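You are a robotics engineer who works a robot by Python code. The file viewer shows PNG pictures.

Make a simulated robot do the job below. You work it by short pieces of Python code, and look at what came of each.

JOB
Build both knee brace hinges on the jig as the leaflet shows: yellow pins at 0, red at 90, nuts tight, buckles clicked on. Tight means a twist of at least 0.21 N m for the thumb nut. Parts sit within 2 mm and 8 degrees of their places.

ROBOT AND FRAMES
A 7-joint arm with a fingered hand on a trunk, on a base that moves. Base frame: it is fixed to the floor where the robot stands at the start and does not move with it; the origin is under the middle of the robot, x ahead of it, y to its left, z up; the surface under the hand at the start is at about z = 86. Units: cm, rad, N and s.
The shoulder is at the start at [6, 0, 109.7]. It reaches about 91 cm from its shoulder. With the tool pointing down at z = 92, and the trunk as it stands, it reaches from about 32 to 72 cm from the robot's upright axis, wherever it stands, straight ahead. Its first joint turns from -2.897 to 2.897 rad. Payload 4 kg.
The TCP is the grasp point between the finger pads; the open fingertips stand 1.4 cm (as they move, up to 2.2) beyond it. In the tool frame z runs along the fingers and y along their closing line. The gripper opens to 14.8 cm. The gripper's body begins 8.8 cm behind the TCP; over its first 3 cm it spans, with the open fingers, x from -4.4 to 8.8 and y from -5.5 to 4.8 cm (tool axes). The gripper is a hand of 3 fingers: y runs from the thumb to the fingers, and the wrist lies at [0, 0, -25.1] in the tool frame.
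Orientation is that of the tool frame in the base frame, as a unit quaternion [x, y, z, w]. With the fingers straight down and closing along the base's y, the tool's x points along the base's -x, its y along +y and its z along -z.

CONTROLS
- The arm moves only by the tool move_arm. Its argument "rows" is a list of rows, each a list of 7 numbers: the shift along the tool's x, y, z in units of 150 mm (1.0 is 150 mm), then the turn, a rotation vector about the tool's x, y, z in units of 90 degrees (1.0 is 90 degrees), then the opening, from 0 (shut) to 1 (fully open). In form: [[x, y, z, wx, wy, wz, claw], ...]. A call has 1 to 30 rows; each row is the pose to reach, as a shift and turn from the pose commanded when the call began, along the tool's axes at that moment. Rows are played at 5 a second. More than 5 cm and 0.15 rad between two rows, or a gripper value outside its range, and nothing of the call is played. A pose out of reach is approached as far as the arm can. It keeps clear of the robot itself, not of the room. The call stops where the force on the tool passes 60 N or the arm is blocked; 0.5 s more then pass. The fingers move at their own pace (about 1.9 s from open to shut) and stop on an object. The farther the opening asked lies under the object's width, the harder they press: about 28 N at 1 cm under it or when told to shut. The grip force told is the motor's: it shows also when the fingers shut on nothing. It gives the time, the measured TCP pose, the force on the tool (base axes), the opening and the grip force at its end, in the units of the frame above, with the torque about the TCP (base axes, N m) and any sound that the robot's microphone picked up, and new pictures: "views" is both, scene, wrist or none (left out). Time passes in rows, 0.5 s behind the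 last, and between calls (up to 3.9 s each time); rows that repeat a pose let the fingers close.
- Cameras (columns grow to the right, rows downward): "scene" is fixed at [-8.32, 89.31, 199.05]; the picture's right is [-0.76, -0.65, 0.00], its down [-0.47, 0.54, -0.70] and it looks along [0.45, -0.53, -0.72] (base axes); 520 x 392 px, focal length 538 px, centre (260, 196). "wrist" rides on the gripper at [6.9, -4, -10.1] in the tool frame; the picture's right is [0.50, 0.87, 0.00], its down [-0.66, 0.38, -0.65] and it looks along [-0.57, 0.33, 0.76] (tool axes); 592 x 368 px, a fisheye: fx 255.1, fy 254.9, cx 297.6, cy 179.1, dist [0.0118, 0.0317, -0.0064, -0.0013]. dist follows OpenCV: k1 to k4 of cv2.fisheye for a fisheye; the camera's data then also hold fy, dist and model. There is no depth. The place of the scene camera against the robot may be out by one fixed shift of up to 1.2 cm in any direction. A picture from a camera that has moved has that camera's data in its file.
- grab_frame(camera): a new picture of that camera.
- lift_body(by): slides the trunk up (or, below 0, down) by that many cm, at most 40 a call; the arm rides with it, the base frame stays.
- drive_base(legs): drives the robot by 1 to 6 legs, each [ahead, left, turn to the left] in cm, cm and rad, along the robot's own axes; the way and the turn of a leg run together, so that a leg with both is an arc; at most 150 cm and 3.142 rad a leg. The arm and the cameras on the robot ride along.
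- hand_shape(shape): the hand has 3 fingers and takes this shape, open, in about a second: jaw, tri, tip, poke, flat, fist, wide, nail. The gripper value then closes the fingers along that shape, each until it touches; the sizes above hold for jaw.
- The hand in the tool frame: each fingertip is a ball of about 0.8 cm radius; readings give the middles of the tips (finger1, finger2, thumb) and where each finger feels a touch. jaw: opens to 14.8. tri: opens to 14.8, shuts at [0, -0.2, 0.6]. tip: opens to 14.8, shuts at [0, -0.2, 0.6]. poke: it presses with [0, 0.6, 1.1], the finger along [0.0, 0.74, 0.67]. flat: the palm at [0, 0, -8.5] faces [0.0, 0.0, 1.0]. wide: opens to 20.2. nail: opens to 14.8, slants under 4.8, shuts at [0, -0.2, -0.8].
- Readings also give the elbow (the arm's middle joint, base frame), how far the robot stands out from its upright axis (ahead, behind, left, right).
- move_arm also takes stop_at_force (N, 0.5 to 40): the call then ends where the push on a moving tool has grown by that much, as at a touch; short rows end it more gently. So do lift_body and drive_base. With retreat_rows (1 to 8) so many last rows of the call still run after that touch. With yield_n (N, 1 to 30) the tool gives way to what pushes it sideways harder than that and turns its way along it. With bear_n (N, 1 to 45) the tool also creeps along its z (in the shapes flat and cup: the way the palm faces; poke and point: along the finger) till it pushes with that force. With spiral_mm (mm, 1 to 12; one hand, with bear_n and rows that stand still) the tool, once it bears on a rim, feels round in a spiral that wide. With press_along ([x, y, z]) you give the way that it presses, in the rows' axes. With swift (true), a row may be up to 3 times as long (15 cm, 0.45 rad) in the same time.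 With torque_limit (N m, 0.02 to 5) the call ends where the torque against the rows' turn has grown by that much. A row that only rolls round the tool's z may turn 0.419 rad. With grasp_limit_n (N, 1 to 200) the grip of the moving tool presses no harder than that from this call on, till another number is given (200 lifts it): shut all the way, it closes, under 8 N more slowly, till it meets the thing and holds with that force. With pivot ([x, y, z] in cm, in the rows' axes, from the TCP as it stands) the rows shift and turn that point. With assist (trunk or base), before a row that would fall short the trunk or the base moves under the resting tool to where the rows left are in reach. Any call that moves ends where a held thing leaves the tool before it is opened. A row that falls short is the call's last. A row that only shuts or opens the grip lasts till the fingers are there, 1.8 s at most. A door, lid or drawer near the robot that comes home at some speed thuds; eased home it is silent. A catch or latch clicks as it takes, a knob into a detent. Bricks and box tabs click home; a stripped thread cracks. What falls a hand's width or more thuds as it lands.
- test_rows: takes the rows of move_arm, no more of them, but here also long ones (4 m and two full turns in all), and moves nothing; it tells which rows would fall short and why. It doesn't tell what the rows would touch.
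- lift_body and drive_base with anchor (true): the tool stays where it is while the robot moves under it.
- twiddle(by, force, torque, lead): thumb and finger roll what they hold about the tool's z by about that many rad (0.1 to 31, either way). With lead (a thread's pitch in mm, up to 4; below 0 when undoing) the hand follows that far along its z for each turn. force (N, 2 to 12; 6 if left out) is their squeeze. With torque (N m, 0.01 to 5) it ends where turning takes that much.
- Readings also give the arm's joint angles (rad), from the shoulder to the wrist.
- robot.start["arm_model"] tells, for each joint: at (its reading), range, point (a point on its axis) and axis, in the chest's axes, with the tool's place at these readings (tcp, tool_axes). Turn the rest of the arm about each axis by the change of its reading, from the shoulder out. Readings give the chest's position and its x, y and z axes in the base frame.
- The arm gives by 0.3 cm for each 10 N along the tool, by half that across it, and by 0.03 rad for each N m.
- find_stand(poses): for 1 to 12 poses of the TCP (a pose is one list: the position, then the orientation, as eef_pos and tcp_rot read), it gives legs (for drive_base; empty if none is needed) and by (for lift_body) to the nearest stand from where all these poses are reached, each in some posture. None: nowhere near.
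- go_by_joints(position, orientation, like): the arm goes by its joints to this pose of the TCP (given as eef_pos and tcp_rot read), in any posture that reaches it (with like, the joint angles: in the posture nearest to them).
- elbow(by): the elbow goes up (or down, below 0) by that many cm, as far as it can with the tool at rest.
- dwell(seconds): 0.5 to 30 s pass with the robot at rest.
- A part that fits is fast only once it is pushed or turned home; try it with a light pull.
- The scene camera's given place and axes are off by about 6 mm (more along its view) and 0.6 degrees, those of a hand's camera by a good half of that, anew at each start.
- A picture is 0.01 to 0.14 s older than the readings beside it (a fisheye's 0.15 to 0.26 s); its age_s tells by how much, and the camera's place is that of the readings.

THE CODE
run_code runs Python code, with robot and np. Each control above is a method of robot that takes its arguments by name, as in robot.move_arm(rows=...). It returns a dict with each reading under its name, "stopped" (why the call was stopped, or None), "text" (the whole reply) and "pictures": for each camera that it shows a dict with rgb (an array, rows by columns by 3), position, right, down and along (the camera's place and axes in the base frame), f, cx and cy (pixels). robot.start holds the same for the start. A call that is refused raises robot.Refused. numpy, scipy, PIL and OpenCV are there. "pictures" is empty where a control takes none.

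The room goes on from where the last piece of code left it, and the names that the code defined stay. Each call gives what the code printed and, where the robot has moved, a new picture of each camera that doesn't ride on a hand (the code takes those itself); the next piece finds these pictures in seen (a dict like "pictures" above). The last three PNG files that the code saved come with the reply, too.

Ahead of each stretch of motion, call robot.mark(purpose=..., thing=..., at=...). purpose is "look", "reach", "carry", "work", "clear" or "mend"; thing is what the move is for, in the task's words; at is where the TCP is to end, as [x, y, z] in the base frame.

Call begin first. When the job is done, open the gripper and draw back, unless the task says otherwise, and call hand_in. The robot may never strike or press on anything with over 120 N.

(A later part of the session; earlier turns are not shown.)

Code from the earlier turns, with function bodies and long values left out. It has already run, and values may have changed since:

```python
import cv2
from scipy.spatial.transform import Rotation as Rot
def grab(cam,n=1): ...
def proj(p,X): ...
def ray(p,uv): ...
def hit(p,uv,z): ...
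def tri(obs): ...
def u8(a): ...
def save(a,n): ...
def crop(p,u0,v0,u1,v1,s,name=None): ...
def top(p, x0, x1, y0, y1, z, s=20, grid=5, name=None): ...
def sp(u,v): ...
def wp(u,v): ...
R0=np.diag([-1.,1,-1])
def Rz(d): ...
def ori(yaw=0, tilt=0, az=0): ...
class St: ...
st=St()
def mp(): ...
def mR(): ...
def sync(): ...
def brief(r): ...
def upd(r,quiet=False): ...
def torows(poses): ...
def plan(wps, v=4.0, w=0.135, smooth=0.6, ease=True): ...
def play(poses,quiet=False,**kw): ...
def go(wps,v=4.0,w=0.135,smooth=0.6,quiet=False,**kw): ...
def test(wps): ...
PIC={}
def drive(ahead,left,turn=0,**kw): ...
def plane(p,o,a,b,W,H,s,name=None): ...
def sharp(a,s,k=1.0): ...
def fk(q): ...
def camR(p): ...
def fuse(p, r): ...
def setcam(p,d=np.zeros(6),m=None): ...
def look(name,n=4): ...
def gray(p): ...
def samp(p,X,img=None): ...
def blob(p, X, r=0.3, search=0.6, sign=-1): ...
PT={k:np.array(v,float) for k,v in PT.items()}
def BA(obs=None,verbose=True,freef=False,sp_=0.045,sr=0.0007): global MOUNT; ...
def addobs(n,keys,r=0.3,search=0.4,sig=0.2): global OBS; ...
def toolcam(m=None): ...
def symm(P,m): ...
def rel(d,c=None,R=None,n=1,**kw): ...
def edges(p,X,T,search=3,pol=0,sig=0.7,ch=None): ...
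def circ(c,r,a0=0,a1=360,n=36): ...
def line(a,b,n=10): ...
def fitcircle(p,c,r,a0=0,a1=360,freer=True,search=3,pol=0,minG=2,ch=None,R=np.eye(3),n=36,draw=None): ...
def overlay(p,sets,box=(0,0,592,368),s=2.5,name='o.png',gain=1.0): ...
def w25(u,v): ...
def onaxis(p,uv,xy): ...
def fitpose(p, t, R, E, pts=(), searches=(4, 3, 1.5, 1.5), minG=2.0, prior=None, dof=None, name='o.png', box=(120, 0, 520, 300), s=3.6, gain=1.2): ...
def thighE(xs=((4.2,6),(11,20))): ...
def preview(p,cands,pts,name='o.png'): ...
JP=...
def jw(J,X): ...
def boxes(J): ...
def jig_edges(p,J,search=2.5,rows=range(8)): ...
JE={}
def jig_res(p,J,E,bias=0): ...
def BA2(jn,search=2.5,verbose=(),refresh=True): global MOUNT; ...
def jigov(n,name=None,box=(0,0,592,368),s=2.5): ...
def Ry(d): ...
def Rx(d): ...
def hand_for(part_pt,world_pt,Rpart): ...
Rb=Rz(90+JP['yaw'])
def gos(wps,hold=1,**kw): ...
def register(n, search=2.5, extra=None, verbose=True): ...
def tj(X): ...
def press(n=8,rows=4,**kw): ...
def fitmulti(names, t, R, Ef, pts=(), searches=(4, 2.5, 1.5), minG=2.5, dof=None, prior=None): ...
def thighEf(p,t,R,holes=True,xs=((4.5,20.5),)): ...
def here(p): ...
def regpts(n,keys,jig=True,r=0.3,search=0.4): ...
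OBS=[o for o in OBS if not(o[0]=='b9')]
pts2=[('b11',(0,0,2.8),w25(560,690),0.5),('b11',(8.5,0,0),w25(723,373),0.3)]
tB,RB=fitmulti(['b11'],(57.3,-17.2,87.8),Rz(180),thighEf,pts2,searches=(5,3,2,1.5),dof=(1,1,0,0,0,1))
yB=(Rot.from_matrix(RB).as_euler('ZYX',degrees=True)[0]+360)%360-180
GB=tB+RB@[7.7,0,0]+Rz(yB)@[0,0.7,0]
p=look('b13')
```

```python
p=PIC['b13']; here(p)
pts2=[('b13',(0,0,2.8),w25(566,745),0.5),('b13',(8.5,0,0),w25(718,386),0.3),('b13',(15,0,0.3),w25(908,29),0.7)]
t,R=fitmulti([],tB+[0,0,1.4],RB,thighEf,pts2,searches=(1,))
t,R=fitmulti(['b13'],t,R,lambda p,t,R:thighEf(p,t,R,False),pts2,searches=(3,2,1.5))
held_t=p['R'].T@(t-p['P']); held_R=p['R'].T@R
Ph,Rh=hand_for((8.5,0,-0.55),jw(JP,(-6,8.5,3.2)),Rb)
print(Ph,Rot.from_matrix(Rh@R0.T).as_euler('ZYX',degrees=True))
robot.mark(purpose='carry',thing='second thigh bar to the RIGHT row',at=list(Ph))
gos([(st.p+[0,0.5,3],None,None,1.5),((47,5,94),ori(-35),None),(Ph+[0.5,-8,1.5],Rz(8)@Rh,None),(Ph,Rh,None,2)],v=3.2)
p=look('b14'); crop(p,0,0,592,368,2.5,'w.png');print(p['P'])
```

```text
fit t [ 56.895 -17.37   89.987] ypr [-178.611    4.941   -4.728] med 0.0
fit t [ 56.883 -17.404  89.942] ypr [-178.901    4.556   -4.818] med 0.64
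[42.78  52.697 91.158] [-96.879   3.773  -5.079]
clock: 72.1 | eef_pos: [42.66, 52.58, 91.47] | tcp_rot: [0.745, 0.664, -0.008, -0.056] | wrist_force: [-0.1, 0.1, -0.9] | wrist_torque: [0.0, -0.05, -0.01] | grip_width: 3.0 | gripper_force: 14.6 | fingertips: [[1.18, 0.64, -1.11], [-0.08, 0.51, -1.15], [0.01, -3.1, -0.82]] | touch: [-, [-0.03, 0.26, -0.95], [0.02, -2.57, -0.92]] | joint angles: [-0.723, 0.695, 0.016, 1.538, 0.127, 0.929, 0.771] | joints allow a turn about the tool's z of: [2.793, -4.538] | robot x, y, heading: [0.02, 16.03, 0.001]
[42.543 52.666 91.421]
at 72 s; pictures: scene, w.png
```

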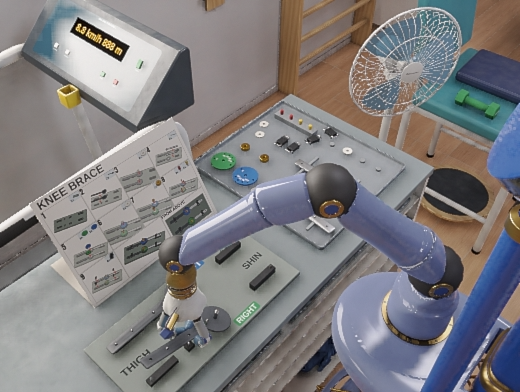

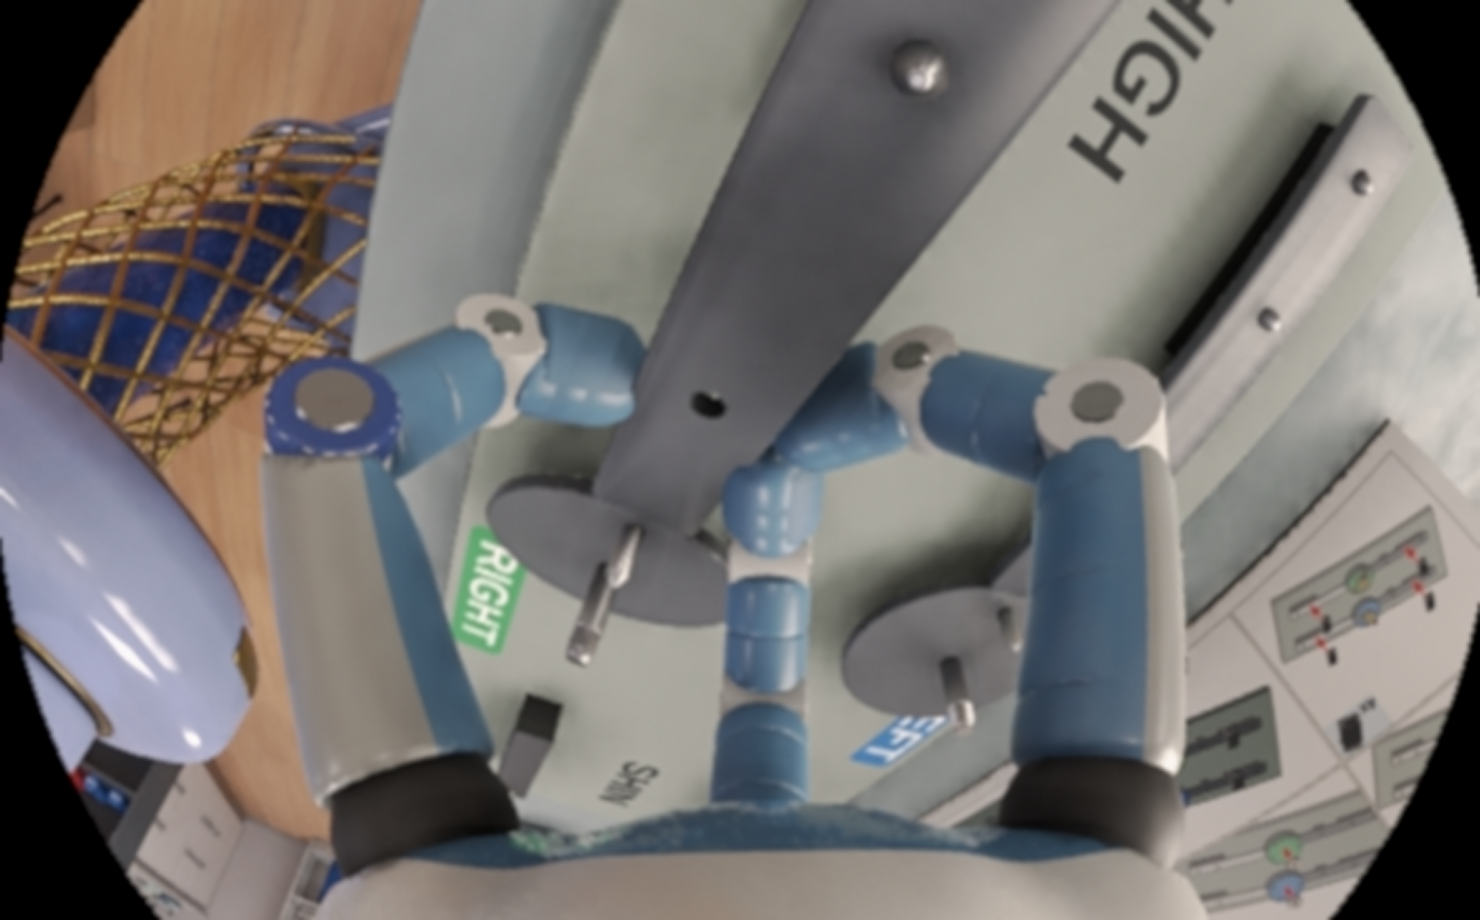

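```python
p=PIC['b14']
def jig_edges_sel(rows): 
    return lambda p,J,se: _je(p,J,se,rows)
if '_je' not in globals(): _je=jig_edges
ROWS=list(range(8))
def jig_edges(p,J,search=2.5,rows=None): return _je(p,J,search,ROWS if rows is None else rows)
ROWS=[3,4,5,6,7]
STUD={'L':jw(JP,(6.05,0.04,0.55+2.8))}
def lm(obs): return lambda p: np.concatenate([(proj(p,X)-uv)/s for X,uv,s in obs])
register('b14',extra=lm([(jw(JP,(6.05,0.04,3.35)),w25(963,716),0.7),(jw(JP,(6.05,15.03,0.55+0.3)),w25(1270,319),1.0),(jw(JP,(6.0,19.5,0.8)),w25(1363,183),1.0)]))
pts2=[('b14',(0,0,2.8),w25(580,657),0.5),('b14',(8.5,0,0),w25(709,404),0.3),('b14',(15,0,0.3),w25(920,69),0.7),('b14',(3,0,1.4),w25(619,581),1)]
t,R=fitmulti([],p['P']+p['R']@held_t-[0,0,2],p['R']@held_R@Ry(-15),thighEf,pts2,searches=(1,))
t,R=fitmulti(['b14'],t,R,lambda p,t,R:thighEf(p,t,R,True,((4.5,6.5),(10,16))),pts2,searches=(3,2,1.5))
for X in[(-3.87,0,-0.55),(-2,0,-0.55),(8.5,0,-0.55),(19.5,0,-0.55)]: print(X,tj(t+R@X))
_=overlay(p,[np.vstack([e[0]@R.T+t for e in thighEf(p,t,R)]),np.vstack([e[0]@Rb.T+jw(JP,(6.05,0.04,0.55)) for e in thighEf(p,jw(JP,(6.05,0.04,0.55)),Rb)]),np.array([e[2] for e in JE['b14']])],(160,0,580,330),3.6,'o.png',1.3)
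```

```text
reg b14 27 [ 0.197 -0.035  0.045] [ 0.103 -0.192  0.303] sd [0.027 0.045 0.047] med 0.21 cmd-act [ 0.041  0.067 -0.307]
fit t [41.602 45.905 90.3  ] ypr [ 89.803 -21.522  -3.388] med 0.03
fit t [41.527 45.891 90.392] ypr [ 89.519 -21.336  -3.16 ] med 0.43
(-3.87, 0, -0.55) [-5.942 -3.002 -0.371]
(-2, 0, -0.55) [-5.97  -1.26   0.309]
(8.5, 0, -0.55) [-6.13   8.519  4.13 ]
(19.5, 0, -0.55) [-6.298 18.763  8.132]
at 72 s; pictures: o.png
```

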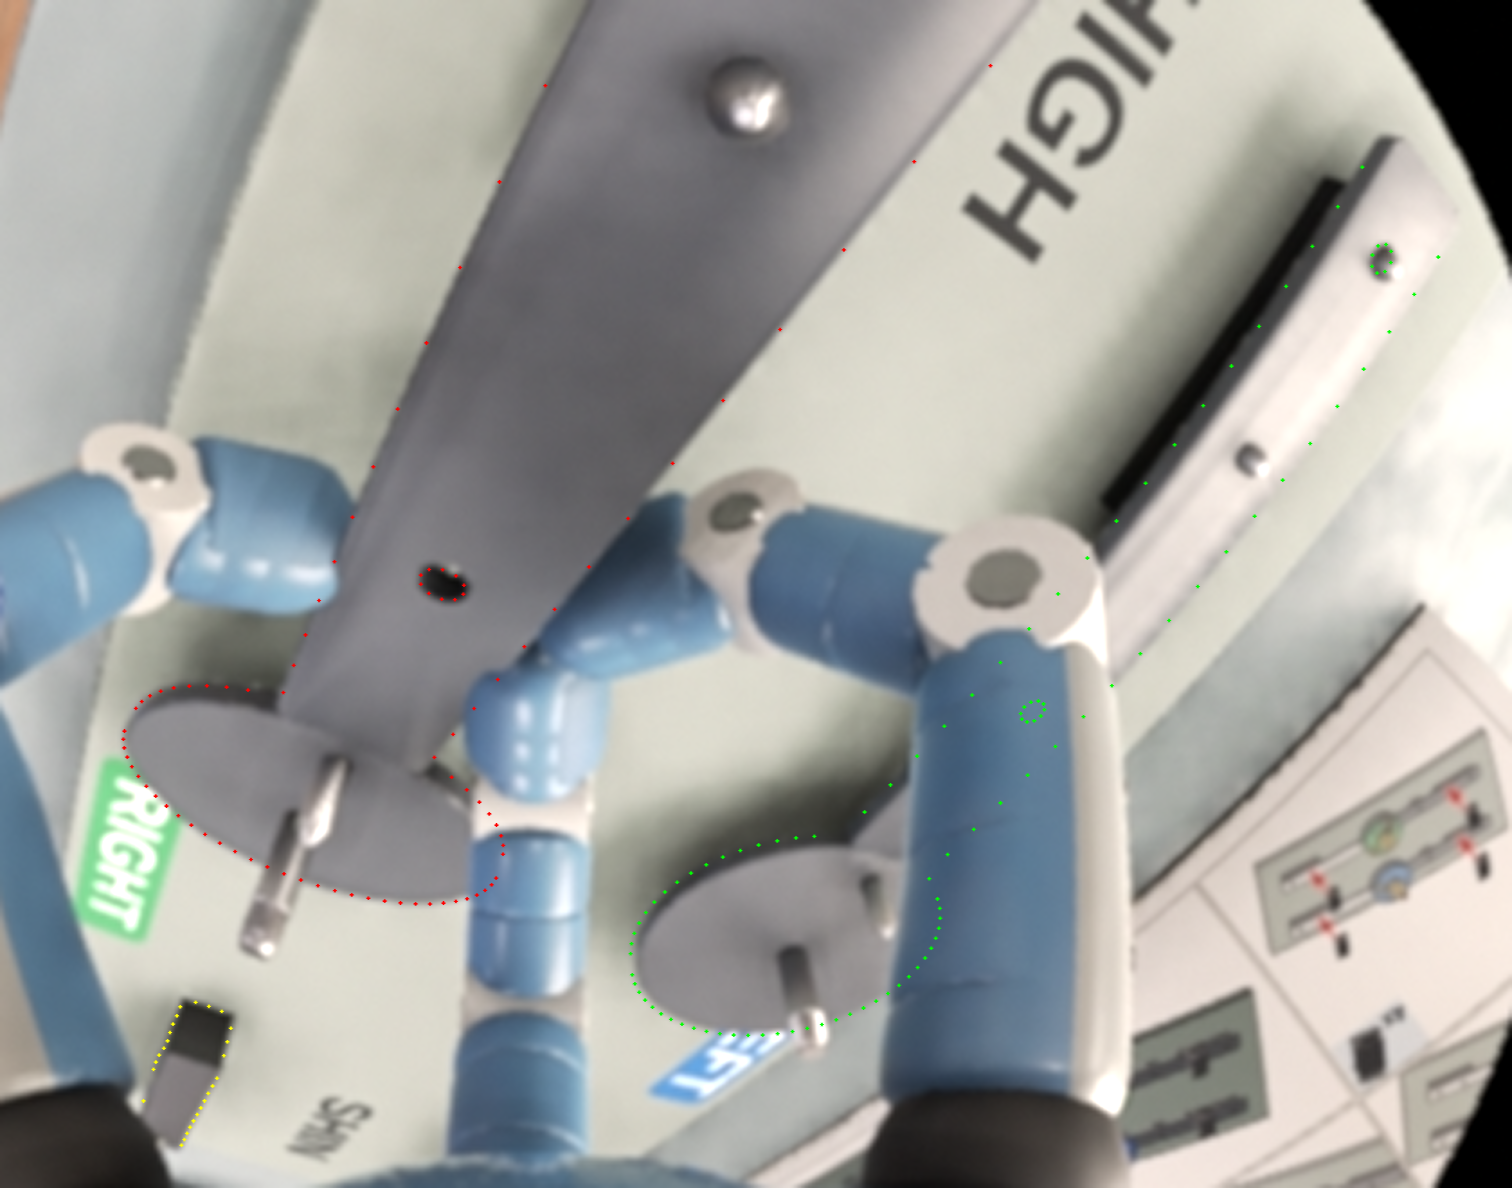

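```python
here(p)
piv=t+R@[7.7,0,-0.3]; print(tj(piv))
dR=Rz(-0.9)@Rot.from_rotvec(Rb[:,0]*np.radians(3)).as_matrix()
pn=jw(JP,(-6.0,7.7,1.55))
Pn=pn+dR@(p['P']-piv)
held_t=p['R'].T@(t-p['P']); held_R=p['R'].T@R
robot.mark(purpose='carry',thing='second thigh bar onto the RIGHT pins',at=list(Pn))
gos([(Pn,dR@st.R,None)],v=0.6,w=0.03,stop_at_force=6)
p=look('b15'); crop(p,0,0,592,368,2.5,'w.png');print(p['P'],Pn)
```

```text
[-6.13   7.683  4.071]
clock: 73.7 | eef_pos: [42.69, 52.51, 88.77] | tcp_rot: [0.75, 0.657, -0.023, -0.073] | wrist_force: [-0.2, 0.1, -0.7] | wrist_torque: [-0.05, -0.01, 0.0] | grip_width: 3.0 | gripper_force: 13.7 | fingertips: [[1.18, 0.64, -1.11], [-0.08, 0.51, -1.15], [0.01, -3.1, -0.82]] | touch: [-, [0.03, 0.22, -1.08], [0.07, -2.56, -0.83]] | joint angles: [-0.693, 0.761, 0.031, 1.515, 0.157, 0.92, 0.75] | joints allow a turn about the tool's z of: [2.793, -4.538] | robot x, y, heading: [0.02, 16.03, 0.001]
[42.604 52.614 88.673] [42.784 52.63  88.887]
at 74 s; pictures: scene, w.png
```

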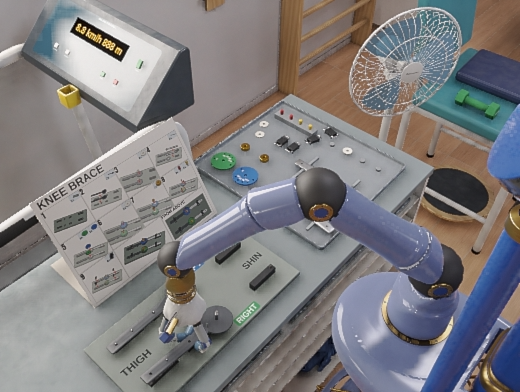

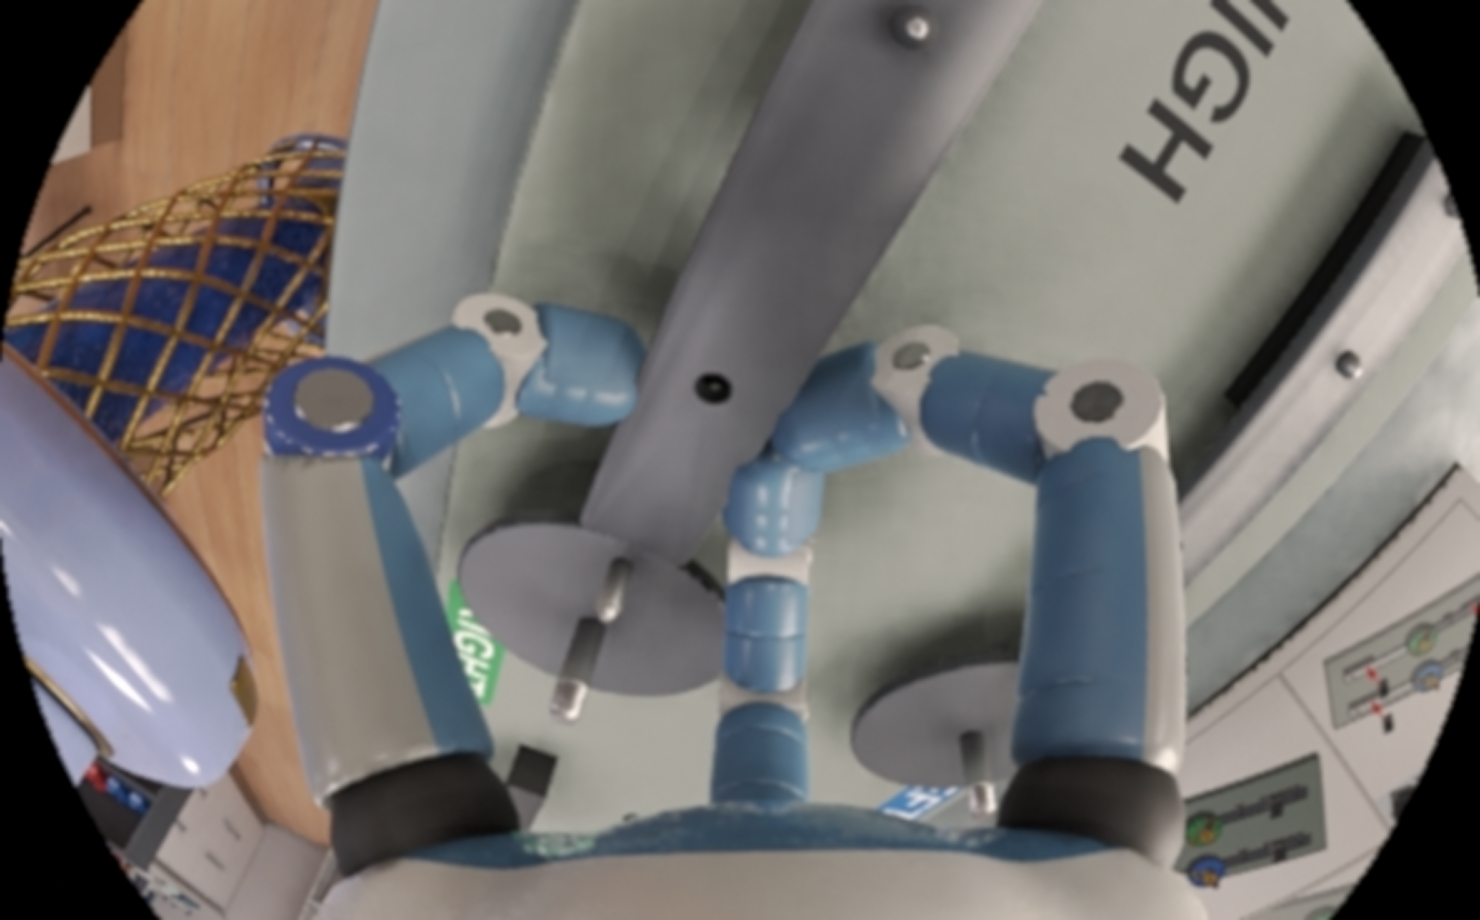

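```python
def rect(p,X,h,s=0.05):
    g=np.arange(-round(h/s),round(h/s)+1)*s; A,B=np.meshgrid(g,g,indexing='ij'); Q=np.array(X)+np.stack([A,B,0*A],-1); uv=proj(p,Q)
    if uv[...,0].min()<2 or uv[...,0].max()>589 or uv[...,1].min()<2 or uv[...,1].max()>365 or np.hypot(uv[...,0]-297.6,uv[...,1]-179).max()>290: return None
    return samp(p,Q).astype(np.float32)
TM={}
def track(n,k,search=0.4,thr=0.88):
    ref,uv0,h=TM[k]; X=PT[k]; X0=hit(PIC[ref],uv0,X[2]); T=rect(PIC[ref],X0,h); I=rect(PIC[n],X,h+search)
    if I is None or T is None: return None
    dn=np.linalg.norm(PIC[n]['position']-X); dr=np.linalg.norm(PIC[ref]['position']-X)
    if dn>dr: T=cv2.GaussianBlur(T,(0,0),max(0.3,np.sqrt(dn**2-dr**2)/255/0.05))
    else: I=cv2.GaussianBlur(I,(0,0),max(0.3,np.sqrt(dr**2-dn**2)/255/0.05))
    D=cv2.matchTemplate(I,T,cv2.TM_CCOEFF_NORMED); i,j=np.unravel_index(D.argmax(),D.shape)
    if D[i,j]<thr or min(i,j)==0 or max(i,j)==len(D)-1: return None
    di=0.5*(D[i-1,j]-D[i+1,j])/(D[i-1,j]-2*D[i,j]+D[i+1,j]); dj=0.5*(D[i,j-1]-D[i,j+1])/(D[i,j-1]-2*D[i,j]+D[i,j+1]); m=(len(D)-1)/2
    return proj(PIC[n],X+0.05*np.array([i+di-m,j+dj-m,0]))
def trackall(n,search=0.4):
    global OBS
    got=[]
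    for k in TM:
        uv=track(n,k,search); OBS=[o for o in OBS if not(o[0]==n and o[1]==k)]
        if uv is not None: OBS.append((n,k,uv,0.25)); got.append(k)
    return got
ZP=87.8
a=np.hstack([top(PIC[n],34,60,20,70,ZP,s=15,grid=2) for n in('C','a11')]);b=np.hstack([top(PIC[n],34,60,20,70,ZP,s=15,grid=2) for n in('a7','b14')]); save(np.vstack([a,b]),'t.png')
```

```text
at 74 s; pictures: t.png
```

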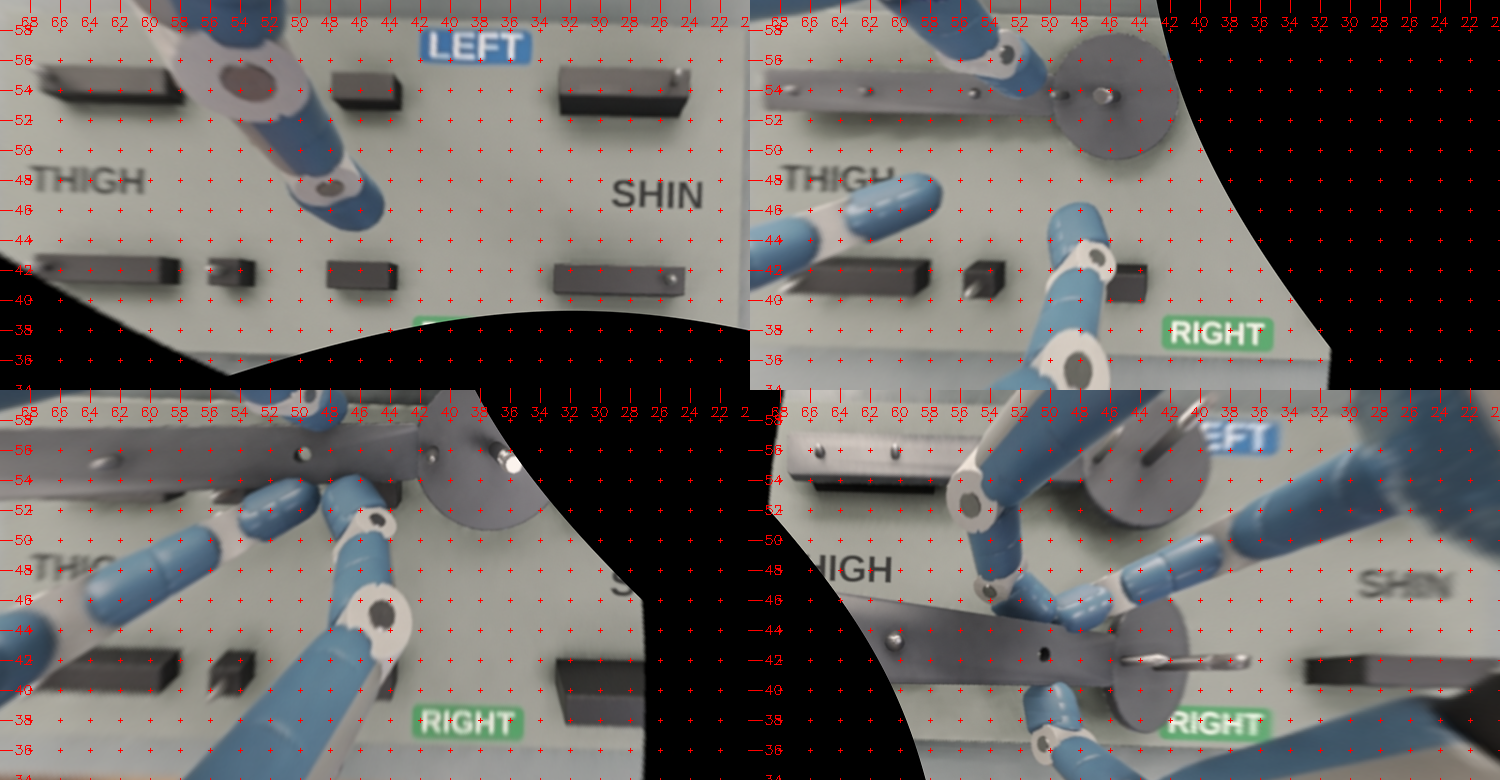

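```python
for k,ref,x,y,h in [('jH','b14',48.05,61.4,1.15),('jG','b14',48.1,63.0,1.1),('jT','a11',48.1,66.6,1.15),('jS','C',47.1,28.4,1.15),('jN','C',47.0,24.2,1.15),('jHI','C',47.05,26.3,1.15),('jL','C',56.9,40.6,1.2),('jFT','C',56.8,36.0,1.2),('jEF','C',56.85,38.2,1.2),('jR','a7',37.9,41.2,1.2),('jRG','a7',37.85,38.8,1.2),('jRT','a7',37.8,36.4,1.2)]:
    PT[k]=np.array([x,y,ZP]); TM[k]=(ref,proj(PIC[ref],PT[k]),h)
def coplanar(P,m):
    z=np.array([P[k][2] for k in P if k in TM]); return (z-z.mean())/0.01
EXTRA=[symm,coplanar]
OBS=[o for o in OBS if not(o[1]=='tB1' and o[0]=='b1') and o[0] not in('b4','b9','b10')]
for n in ['b4','b9','b10']: JE.pop(n,None)
PT['Ls']=jw(JP,(6.05,0.04,3.35))
for n,uv in [('b14',(963,716)),('b15',(984,803)),('a11',(673,182))]: OBS.append((n,'Ls',w25(*uv),0.6))
ROWS=[3,4,5,6,7]; register('b15')
NS=['C','a6','a7','a8','a10','a11','b14','b15','B','a1','a2','a5','A']
for it in range(2):
    for n in NS: g=trackall(n,0.6); print(n,g) if it else None
    d=BA2([],refresh=False,verbose=['jH','jS','jR','Ls','w1','w2','sA0','sB0'])
for k,v in d.items(): print(k,v[:3],v[3:]*1000)
```

```text
reg b15 20 [ 0.137 -0.021  0.168] [-0.203  0.012  0.258] sd [0.028 0.074 0.085] med 0.13 cmd-act [0.043 0.037 0.045]
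mount [ 0.071 -0.112 -0.377] [-2.345  0.147 -1.654] sd [0.027 0.023 0.106] bias -0.15 cost 184 1506
{'x': 47.48, 'y': 45.35, 'z': 89.04, 'yaw': -1.35, 'half': 5.99, 'w': 0.87, 'd0': -1.96, 'd1': 1.99, 'p0': 7.57, 'p1': 9.47, 'l0': 12.55, 'l1': 20.46, 's0': -20.44, 's1': -12.48, 'hs': 0.93, 'h': 1.1} [0.023 0.334 0.107 0.04 ]
{'C': (150, 0.21), 'a6': (120, 0.41), 'a7': (78, 0.16), 'B': (113, 0.31), 'a1': (99, 0.3), 'a2': (68, 0.26), 'a5': (103, 0.39), 'A': (104, 0.26), 'a8': (55, 0.12), 'a9': (52, 0.08), 'a10': (52, 0.13), 'a11': (55, 0.17), 'b1': (51, 0.31), 'b5': (54, 0.23), 'b11': (29, 0.14), 'b14': (27, 0.29), 'b15': (20, 0.11)}
jH [47.897 61.413 87.883]
jS [47.095 28.392 87.884]
jR [37.707 41.213 87.884]
Ls [53.578 45.374 91.919]
w1 [ 52.622 -26.196  87.906]
w2 [63.31   5.734 87.061]
sA0 [58.528  2.058 87.965]
sB0 [ 40.245 -11.498  87.813]
C ['jH', 'jG', 'jT', 'jS', 'jN', 'jHI', 'jL', 'jFT', 'jEF']
a6 ['jL', 'jR', 'jRG', 'jRT']
a7 ['jT', 'jR', 'jRG', 'jRT']
a8 ['jT', 'jR', 'jRG']
a10 ['jT', 'jR']
a11 ['jT', 'jR', 'jRG', 'jRT']
b14 ['jH', 'jFT', 'jR', 'jRG', 'jRT']
b15 ['jH']
B ['jS', 'jN', 'jHI', 'jL']
a1 ['jS']
a2 []
a5 ['jS']
A ['jS', 'jN', 'jHI', 'jFT']
mount [ 0.07  -0.112 -0.387] [-2.348  0.138 -1.666] sd [0.027 0.023 0.106] bias -0.15 cost 183 1506
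{'x': 47.48, 'y': 45.35, 'z': 89.05, 'yaw': -1.35, 'half': 6.0, 'w': 0.87, 'd0': -1.96, 'd1': 1.99, 'p0': 7.57, 'p1': 9.47, 'l0': 12.55, 'l1': 20.46, 's0': -20.44, 's1': -12.48, 'hs': 0.93, 'h': 1.1} [0.023 0.334 0.107 0.04 ]
{'C': (150, 0.21), 'a6': (120, 0.41), 'a7': (78, 0.16), 'B': (113, 0.31), 'a1': (99, 0.3), 'a2': (68, 0.26), 'a5': (103, 0.39), 'A': (104, 0.26), 'a8': (55, 0.12), 'a9': (52, 0.08), 'a10': (52, 0.13), 'a11': (55, 0.17), 'b1': (51, 0.31), 'b5': (54, 0.23), 'b11': (29, 0.14), 'b14': (27, 0.25), 'b15': (20, 0.11)}
jH [47.898 61.411 87.892]
jS [47.099 28.395 87.893]
jR [37.704 41.214 87.892]
Ls [53.576 45.374 91.93 ]
w1 [ 52.623 -26.195  87.917]
w2 [63.31   5.734 87.072]
sA0 [58.528  2.058 87.976]
sB0 [ 40.245 -11.498  87.824]
A [ 0.     0.001 -0.025] [ 0.31   1.199 -1.219]
B [-0.04   0.074  0.007] [-0.687 -0.132  0.333]
C [-0.073 -0.04   0.009] [0.332 0.274 0.701]
L [ 0.01   0.031 -0.036] [ 0.283 -0.026  0.158]
W0 [-0.031  0.033  0.004] [0.265 0.102 0.353]
a1 [ 0.069 -0.03   0.051] [ 1.221  1.129 -1.625]
a10 [ 0.035  0.028 -0.003] [ 0.573 -0.064  0.255]
a11 [ 0.037 -0.008 -0.02 ] [ 0.115 -0.164  0.351]
a2 [-0.038 -0.024 -0.052] [ 0.05  -0.432 -0.526]
a3 [-0.021  0.007 -0.005] [ 0.016 -0.036  0.031]
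a5 [-0.048 -0.047 -0.239] [-2.465 -1.276  0.297]
a6 [-0.031 -0.009 -0.012] [-0.94   0.128  1.25 ]
a7 [-0.04   0.008  0.002] [ 0.166  0.247 -0.02 ]
a8 [-0.021  0.031  0.049] [-0.193  0.195 -0.398]
a9 [ 0.009 -0.007 -0.012] [ 0.09  -0.036  0.107]
b1 [-0.014  0.07   0.095] [ 0.162 -0.12   0.083]
b11 [ 0.064 -0.086 -0.027] [ 0.108  0.252 -0.813]
b14 [ 0.029 -0.018 -0.003] [-0.316 -0.088  2.121]
b15 [ 0.037 -0.019  0.087] [ 0.015 -0.028 -0.449]
b5 [0.134 0.008 0.032] [-0.104 -0.464 -0.39 ]
at 74 s; pictures: none, as the robot has not moved
```

```python
L0=jw(JP,(6.05,0.03,0.5))
ims=[]
for n,box in [('b14',(335,225,415,305)),('b15',(335,250,415,330)),('a11',(230,35,310,115))]:
    p=PIC[n]; S1=np.vstack([circ(L0+[0,0,z],0.38,n=16)[0] for z in(0,2.4)]); S2=np.vstack([circ(L0+[0,0,2.8],0.38,n=16)[0],circ(L0,3.85,n=60)[0]])
    ims.append(overlay(p,[S1,S2],box,6.5,None,1.3))
save(np.hstack(ims),'o.png')
t,R=fitmulti(['a10','a11','b14','b15'],L0,Rz(90+JP['yaw']),lambda p,t,R:thighEf(p,t,R,False),searches=(2,1.5)); print(tj(t))
save(np.hstack([crop(PIC['b15'],260,130,310,180,12),crop(PIC['b15'],205,215,275,295,7.5)])*1.5,'c.png')
```

```text
fit t [53.528 45.278 89.523] ypr [88.882 -0.225  0.339] med 0.66
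[6.052 0.069 0.474]
at 74 s; pictures: o.png, c.png
```

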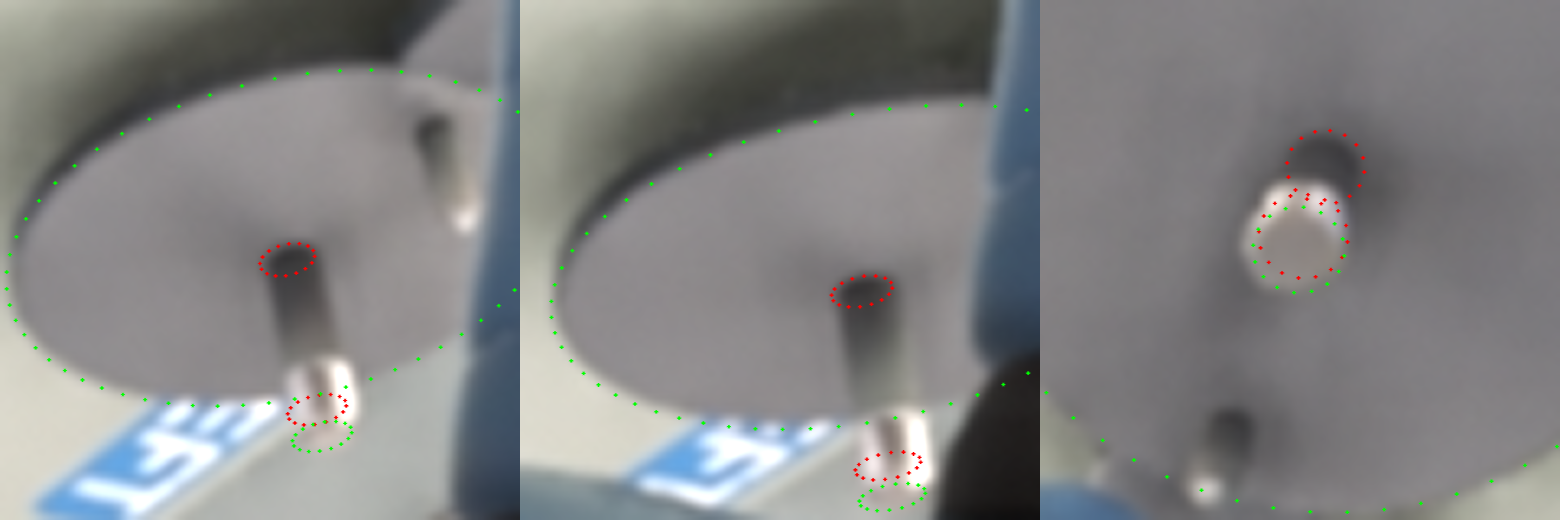

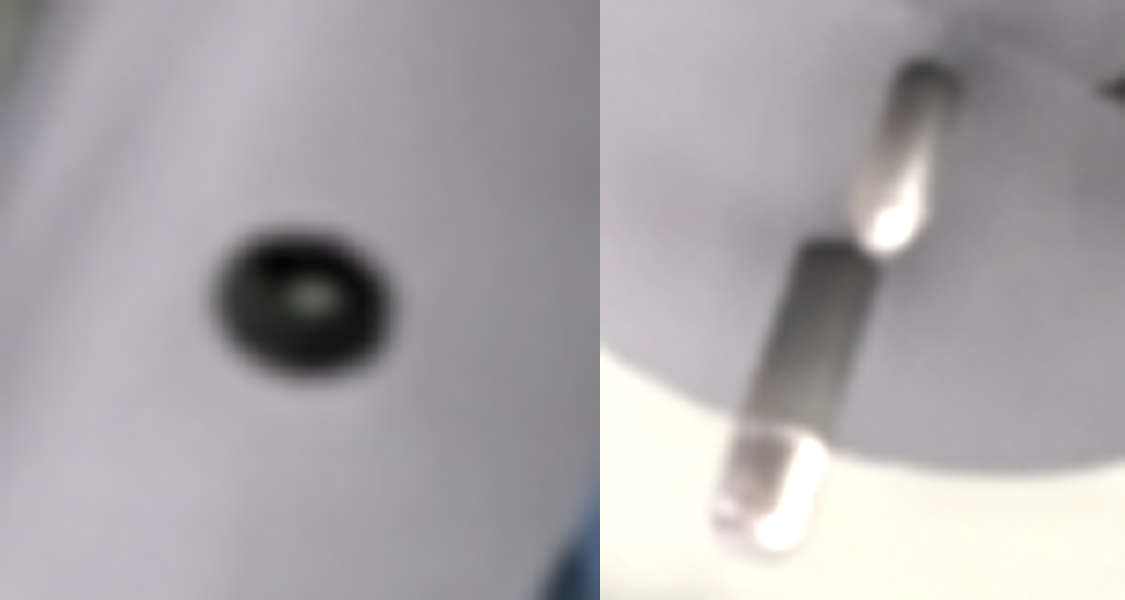

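```python
OBS=[o for o in OBS if not(o[1]=='Ls' and o[0]=='a11')]
def thighEf(p,t,R,holes=True,xs=((4.5,20.5),)):
    c=R.T@(p['position']-t); X,T=circ((0,0,0),3.82,25,335,50); X[:,2]=np.where(((c-X)[:,:2]*X[:,:2]).sum(1)>0,-0.45,-0.02)
    E=[(X,T,0,0.5)]
    if holes: E+=[circ((8.5,0,0),0.27,0,360,12)+(0,0.25),circ((19.5,0,0),0.27,0,360,8)+(0,0.3)]
    for a,b in xs:
        for s in(1,-1):
            z=-0.45 if s*c[1]>1.25 else -0.04; E.append(line((a,1.25*s,z),(b,1.25*s,z),int(2*(b-a)+2))+(0,0.6))
    return E
p=PIC['b15']
pts2=[('b15',(0,0,2.45),w25(565,705),1.0),('b15',(8.5,0,0),w25(713,387),0.3),('b15',(15,0,0.3),w25(914,26),1.0),('b15',(3,0,1.35),w25(610,605),1.5)]
t,R=fitmulti([],jw(JP,(-6,0,0.8)),Rb@Ry(-7),thighEf,pts2,searches=(1,))
t,R=fitmulti(['b15'],t,R,lambda p,t,R:thighEf(p,t,R,True,((4.2,6),(10,16))),pts2,searches=(3,2,1.5))
for X in[(-2,0,-0.5),(8.5,0,-0.5),(19.5,0,-0.5),(7.7,0,-0.25)]: print(X,tj(t+R@X))
_=overlay(p,[np.vstack([e[0]@R.T+t for e in thighEf(p,t,R)]),jw(JP,np.array([(-6,8.5,z) for z in(0.6,0.8,1.0)]))],(160,0,440,300),4,'o.png',1.5)
```

```text
fit t [41.323 45.436 89.71 ] ypr [87.738 -6.028  0.51 ] med 0.04
fit t [41.293 45.572 89.856] ypr [87.632 -6.617  0.854] med 0.47
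(-2, 0, -0.5) [-6.229 -1.854  0.08 ]
(8.5, 0, -0.5) [-6.043  8.575  1.29 ]
(19.5, 0, -0.5) [-5.849 19.5    2.557]
(7.7, 0, -0.25) [-6.054  7.751  1.446]
at 74 s; pictures: o.png
```

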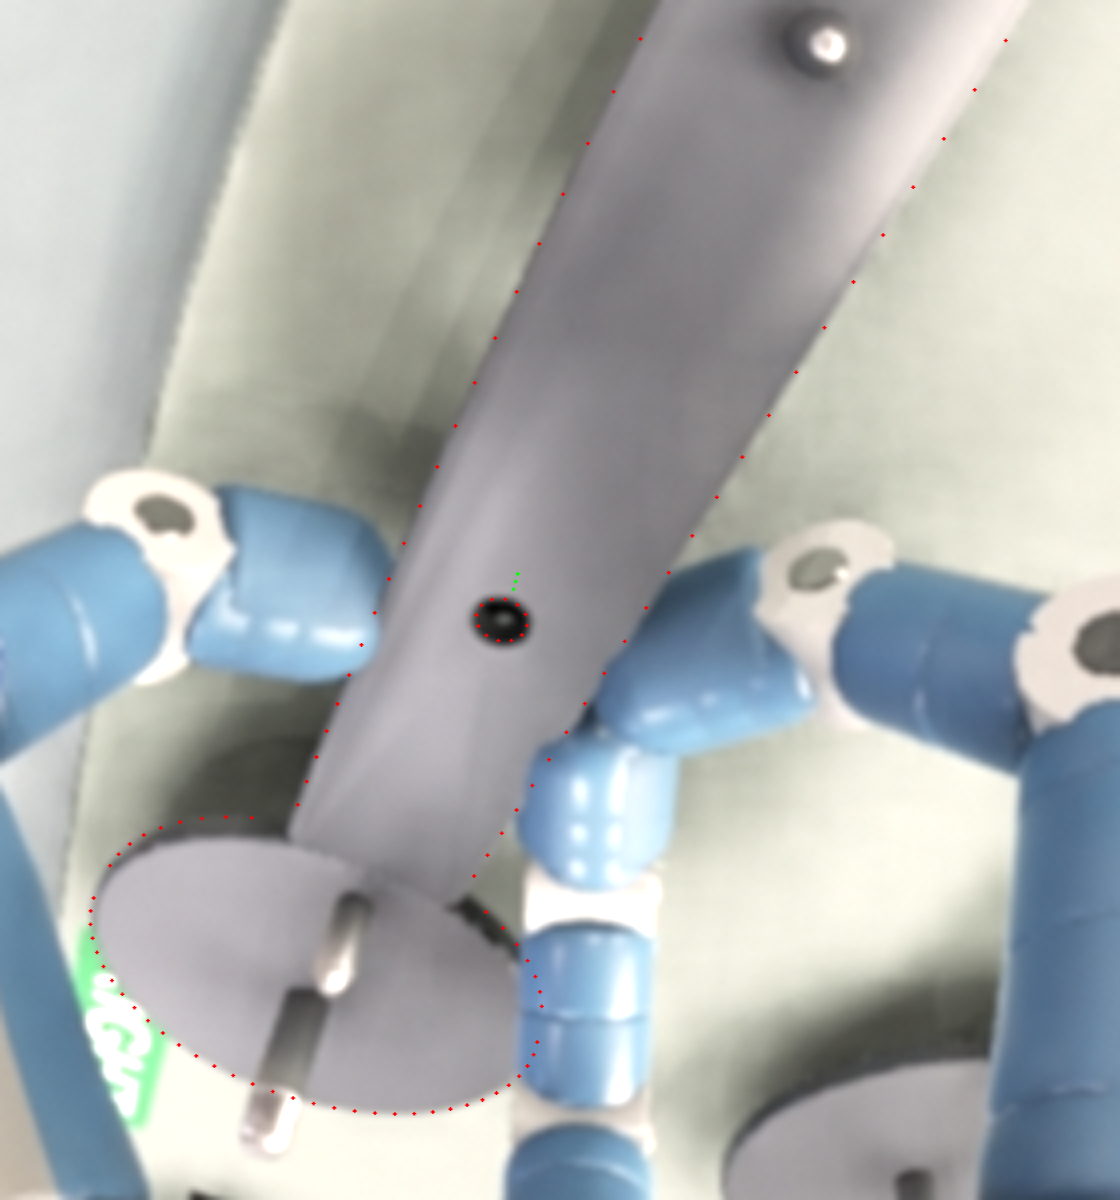

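```python
piv=t+R@[7.7,0,-0.25]; print('pivot in tool',p['R'].T@(piv-p['P']),p['P'])
here(p)
dR=Rz(1.2); pn=jw(JP,(-5.98,7.71,0.75)); Pn=pn+dR@(p['P']-piv); 
P1=Pn.copy();P1[2]=st.p[2]-0.15
robot.mark(purpose='carry',thing='second thigh bar onto the RIGHT pins',at=list(Pn))
play([(P1,dR@st.R,0),((P1+Pn)/2,dR@st.R,0),(Pn,dR@st.R,0),(Pn,dR@st.R,0)],stop_at_force=4)
def reg(n,extra=None,search=0.5):
    g=trackall(n,search); ob=[o for o in OBS if o[0]==n]
    def ex(p):
        o=[((proj(p,np.array([PT[o[1]] for o in ob]))-np.array([o[2] for o in ob]))/0.3).ravel()] if ob else [np.zeros(0)]
        if extra: o.append(extra(p))
        return np.concatenate(o)
    register(n,extra=ex); print({o[1]:round(float(np.linalg.norm(proj(PIC[n],PT[o[1]])-o[2])),2) for o in ob})
p=look('b16'); reg('b16')
t,R=fitmulti(['b16'],t+[0.1,0,-0.1],Rz(1)@R@Ry(3.8),lambda p,t,R:thighEf(p,t,R,True,((4.2,6),(10,16))),searches=(5,3,2,1.5))
for X in[(-2,0,-0.5),(8.5,0,-0.5),(19.5,0,-0.5),(7.7,0,-0.25)]: print(X,tj(t+R@X))
_=overlay(p,[np.vstack([e[0]@R.T+t for e in thighEf(p,t,R)]),jw(JP,np.array([(-6,8.5,z) for z in(0.6,0.8,1.0)]))],(160,0,440,320),4,'o.png',1.5)
```

```text
pivot in tool [ 0.604 -1.341 -1.528] [42.641 52.596 88.76 ]
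clock: 74.7 | eef_pos: [42.86, 52.57, 88.12] | tcp_rot: [0.743, 0.665, -0.025, -0.074] | wrist_force: [1.1, 0.6, 0.0] | wrist_torque: [-0.05, 0.01, -0.02] | grip_width: 3.0 | gripper_force: 14.0 | fingertips: [[1.18, 0.64, -1.11], [-0.08, 0.51, -1.15], [0.01, -3.1, -0.82]] | touch: [-, [0.02, 0.08, -1.0], [0.01, -2.56, -0.82]] | joint angles: [-0.688, 0.778, 0.038, 1.504, 0.154, 0.916, 0.726] | joints allow a turn about the tool's z of: [2.793, -4.538] | robot x, y, heading: [0.02, 16.03, 0.001]
reg b16 12 [-0.087 -0.022  0.025] [-0.148  0.019 -0.148] sd [0.021 0.018 0.041] med 0.16 cmd-act [ 0.01  -0.077 -0.01 ]
{'jH': 0.02}
fit t [41.597 45.502 89.834] ypr [89.063 -2.236  5.264] med 0.59
(-2, 0, -0.5) [-5.913 -1.967  0.209]
(8.5, 0, -0.5) [-5.988  8.525  0.619]
(19.5, 0, -0.5) [-6.068 19.516  1.048]
(7.7, 0, -0.25) [-5.96   7.716  0.836]
at 75 s; pictures: scene, o.png
```

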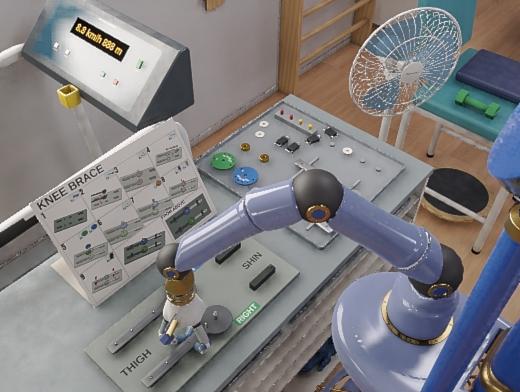

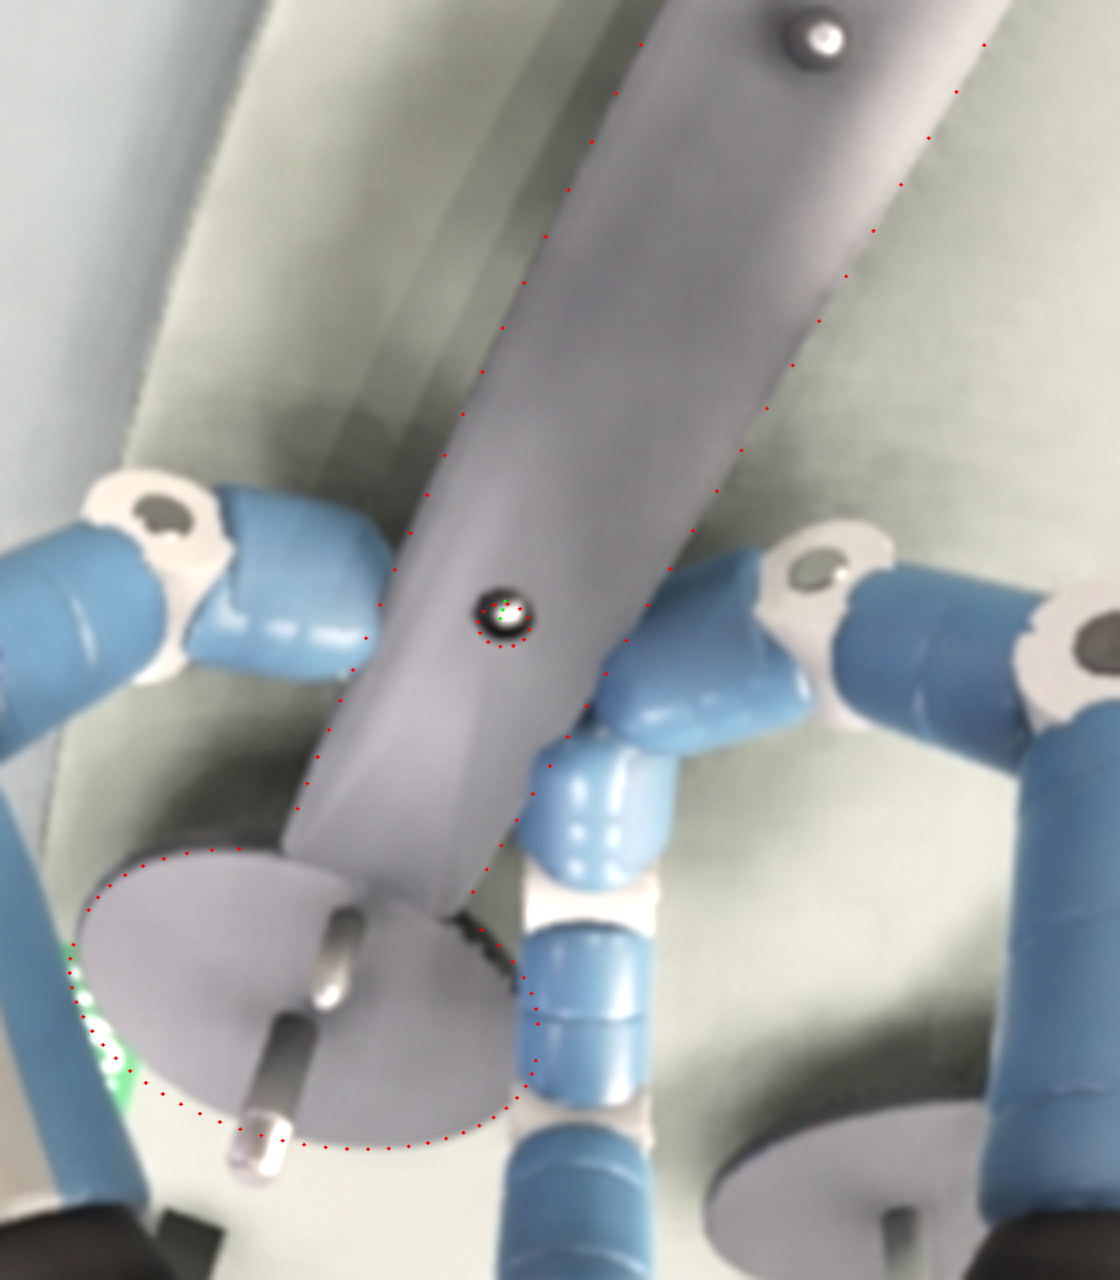

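```python
def ov(u,v,box,s): return np.array([(u+.5)/s-.5+box[0],(v+.5)/s-.5+box[1]])
bx=(160,0)
pts2=[('b16',(0,0,2.45),ov(258,1150,bx,4),1.0),('b16',(8.5,0,0),ov(504,614,bx,4),0.3),('b16',(15,0,0.2),ov(820,38,bx,4),1.0),('b16',(3,0,1.35),ov(328,992,bx,4),1.5)]
pr=lambda t,R:[(tj(t+R@[-2,0,-0.5])[2])/0.03,R[2,1]/0.01]
t,R=fitmulti([],jw(JP,(-6,0,0.6)),Rb@Ry(-3),thighEf,pts2,searches=(1,),prior=pr)
t,R=fitmulti(['b16'],t,R,lambda p,t,R:thighEf(p,t,R,False,((4.2,6),(10,16))),pts2,searches=(3,2,1.5),prior=pr)
for X in[(-2,0,-0.5),(8.5,0,-0.5),(19.5,0,-0.5)]: print(X,tj(t+R@X))
e=tj(t+R@(19.5,0,-0.5))[0]-tj(t+R@(8.5,0,-0.5))[0]; print('end off',e)
if abs(e)<0.15:
    dR=Rz(np.degrees(e/11)); h=jw(JP,(-6,8.5,0.5)); Pn=h+dR@(st.p-h)
    play([(Pn-[0,0,z],dR@st.R,0) for z in(0.15,0.35,0.55,0.75,0.9)],stop_at_force=4)
    press(5,3)
    p=look('b17'); reg('b17'); crop(p,0,0,592,368,2.5,'w.png');print(p['P'])
    s=grab('scene',8); crop(s,100,265,250,392,8,'s.png')
```

```text
fit t [41.559 45.465 89.603] ypr [88.918 -1.804  0.124] med 0.11
fit t [41.505 45.587 89.729] ypr [88.704 -2.316  1.175] med 0.41
(-2, 0, -0.5) [-5.984 -1.884  0.1  ]
(8.5, 0, -0.5) [-5.994  8.608  0.524]
(19.5, 0, -0.5) [-6.004 19.599  0.968]
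end off -0.010333636797006385
clock: 76.1 | eef_pos: [42.55, 52.57, 87.61] | tcp_rot: [0.74, 0.668, -0.028, -0.072] | wrist_force: [-2.8, -2.7, 0.4] | wrist_torque: [-0.14, -0.03, 0.1] | grip_width: 2.89 | gripper_force: 13.7 | fingertips: [[1.06, 0.7, -1.32], [-0.17, 0.19, -1.17], [-0.01, -2.86, -0.93]] | touch: [-, [0.18, 0.16, -0.78], [-0.03, -2.43, -1.05]] | joint angles: [-0.693, 0.787, 0.037, 1.506, 0.148, 0.913, 0.726] | joints allow a turn about the tool's z of: [2.793, -4.538] | robot x, y, heading: [0.02, 16.02, 0.001] | stopped in row 4: the force on the tool changed by as much as was asked; the commanded pose now lies on the row's line, as far along as the tool got
STOPPED stopped in row 4: the force on the tool changed by as much as was asked; the commanded pose now lies on the row's line, as far along as the tool got
clock: 76.8 | eef_pos: [42.53, 52.57, 87.59] | tcp_rot: [0.741, 0.667, -0.025, -0.074] | wrist_force: [-2.7, -2.4, 3.8] | mean force: [-3.39, -2.99, 1.72] | wrist_torque: [-0.18, -0.01, 0.12] | grip_width: 2.9 | gripper_force: 14.1 | fingertips: [[1.14, 0.65, -1.32], [-0.17, 0.19, -1.17], [0.03, -2.82, -0.85]] | touch: [-, [0.28, 0.15, -0.79], [0.07, -2.29, -1.0]] | joint angles: [-0.689, 0.784, 0.038, 1.513, 0.152, 0.904, 0.724] | joints allow a turn about the tool's z of: [2.793, -4.538] | robot x, y, heading: [0.02, 16.03, 0.001]
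reg b17 8 [-0.019  0.01  -0.011] [ 0.01   0.015 -0.005] sd [0.022 0.017 0.037] med 0.15 cmd-act [0.035 0.002 0.039]
{'jH': 0.01}
[42.495 52.568 87.551]
at 77 s; pictures: scene, w.png, s.png
```

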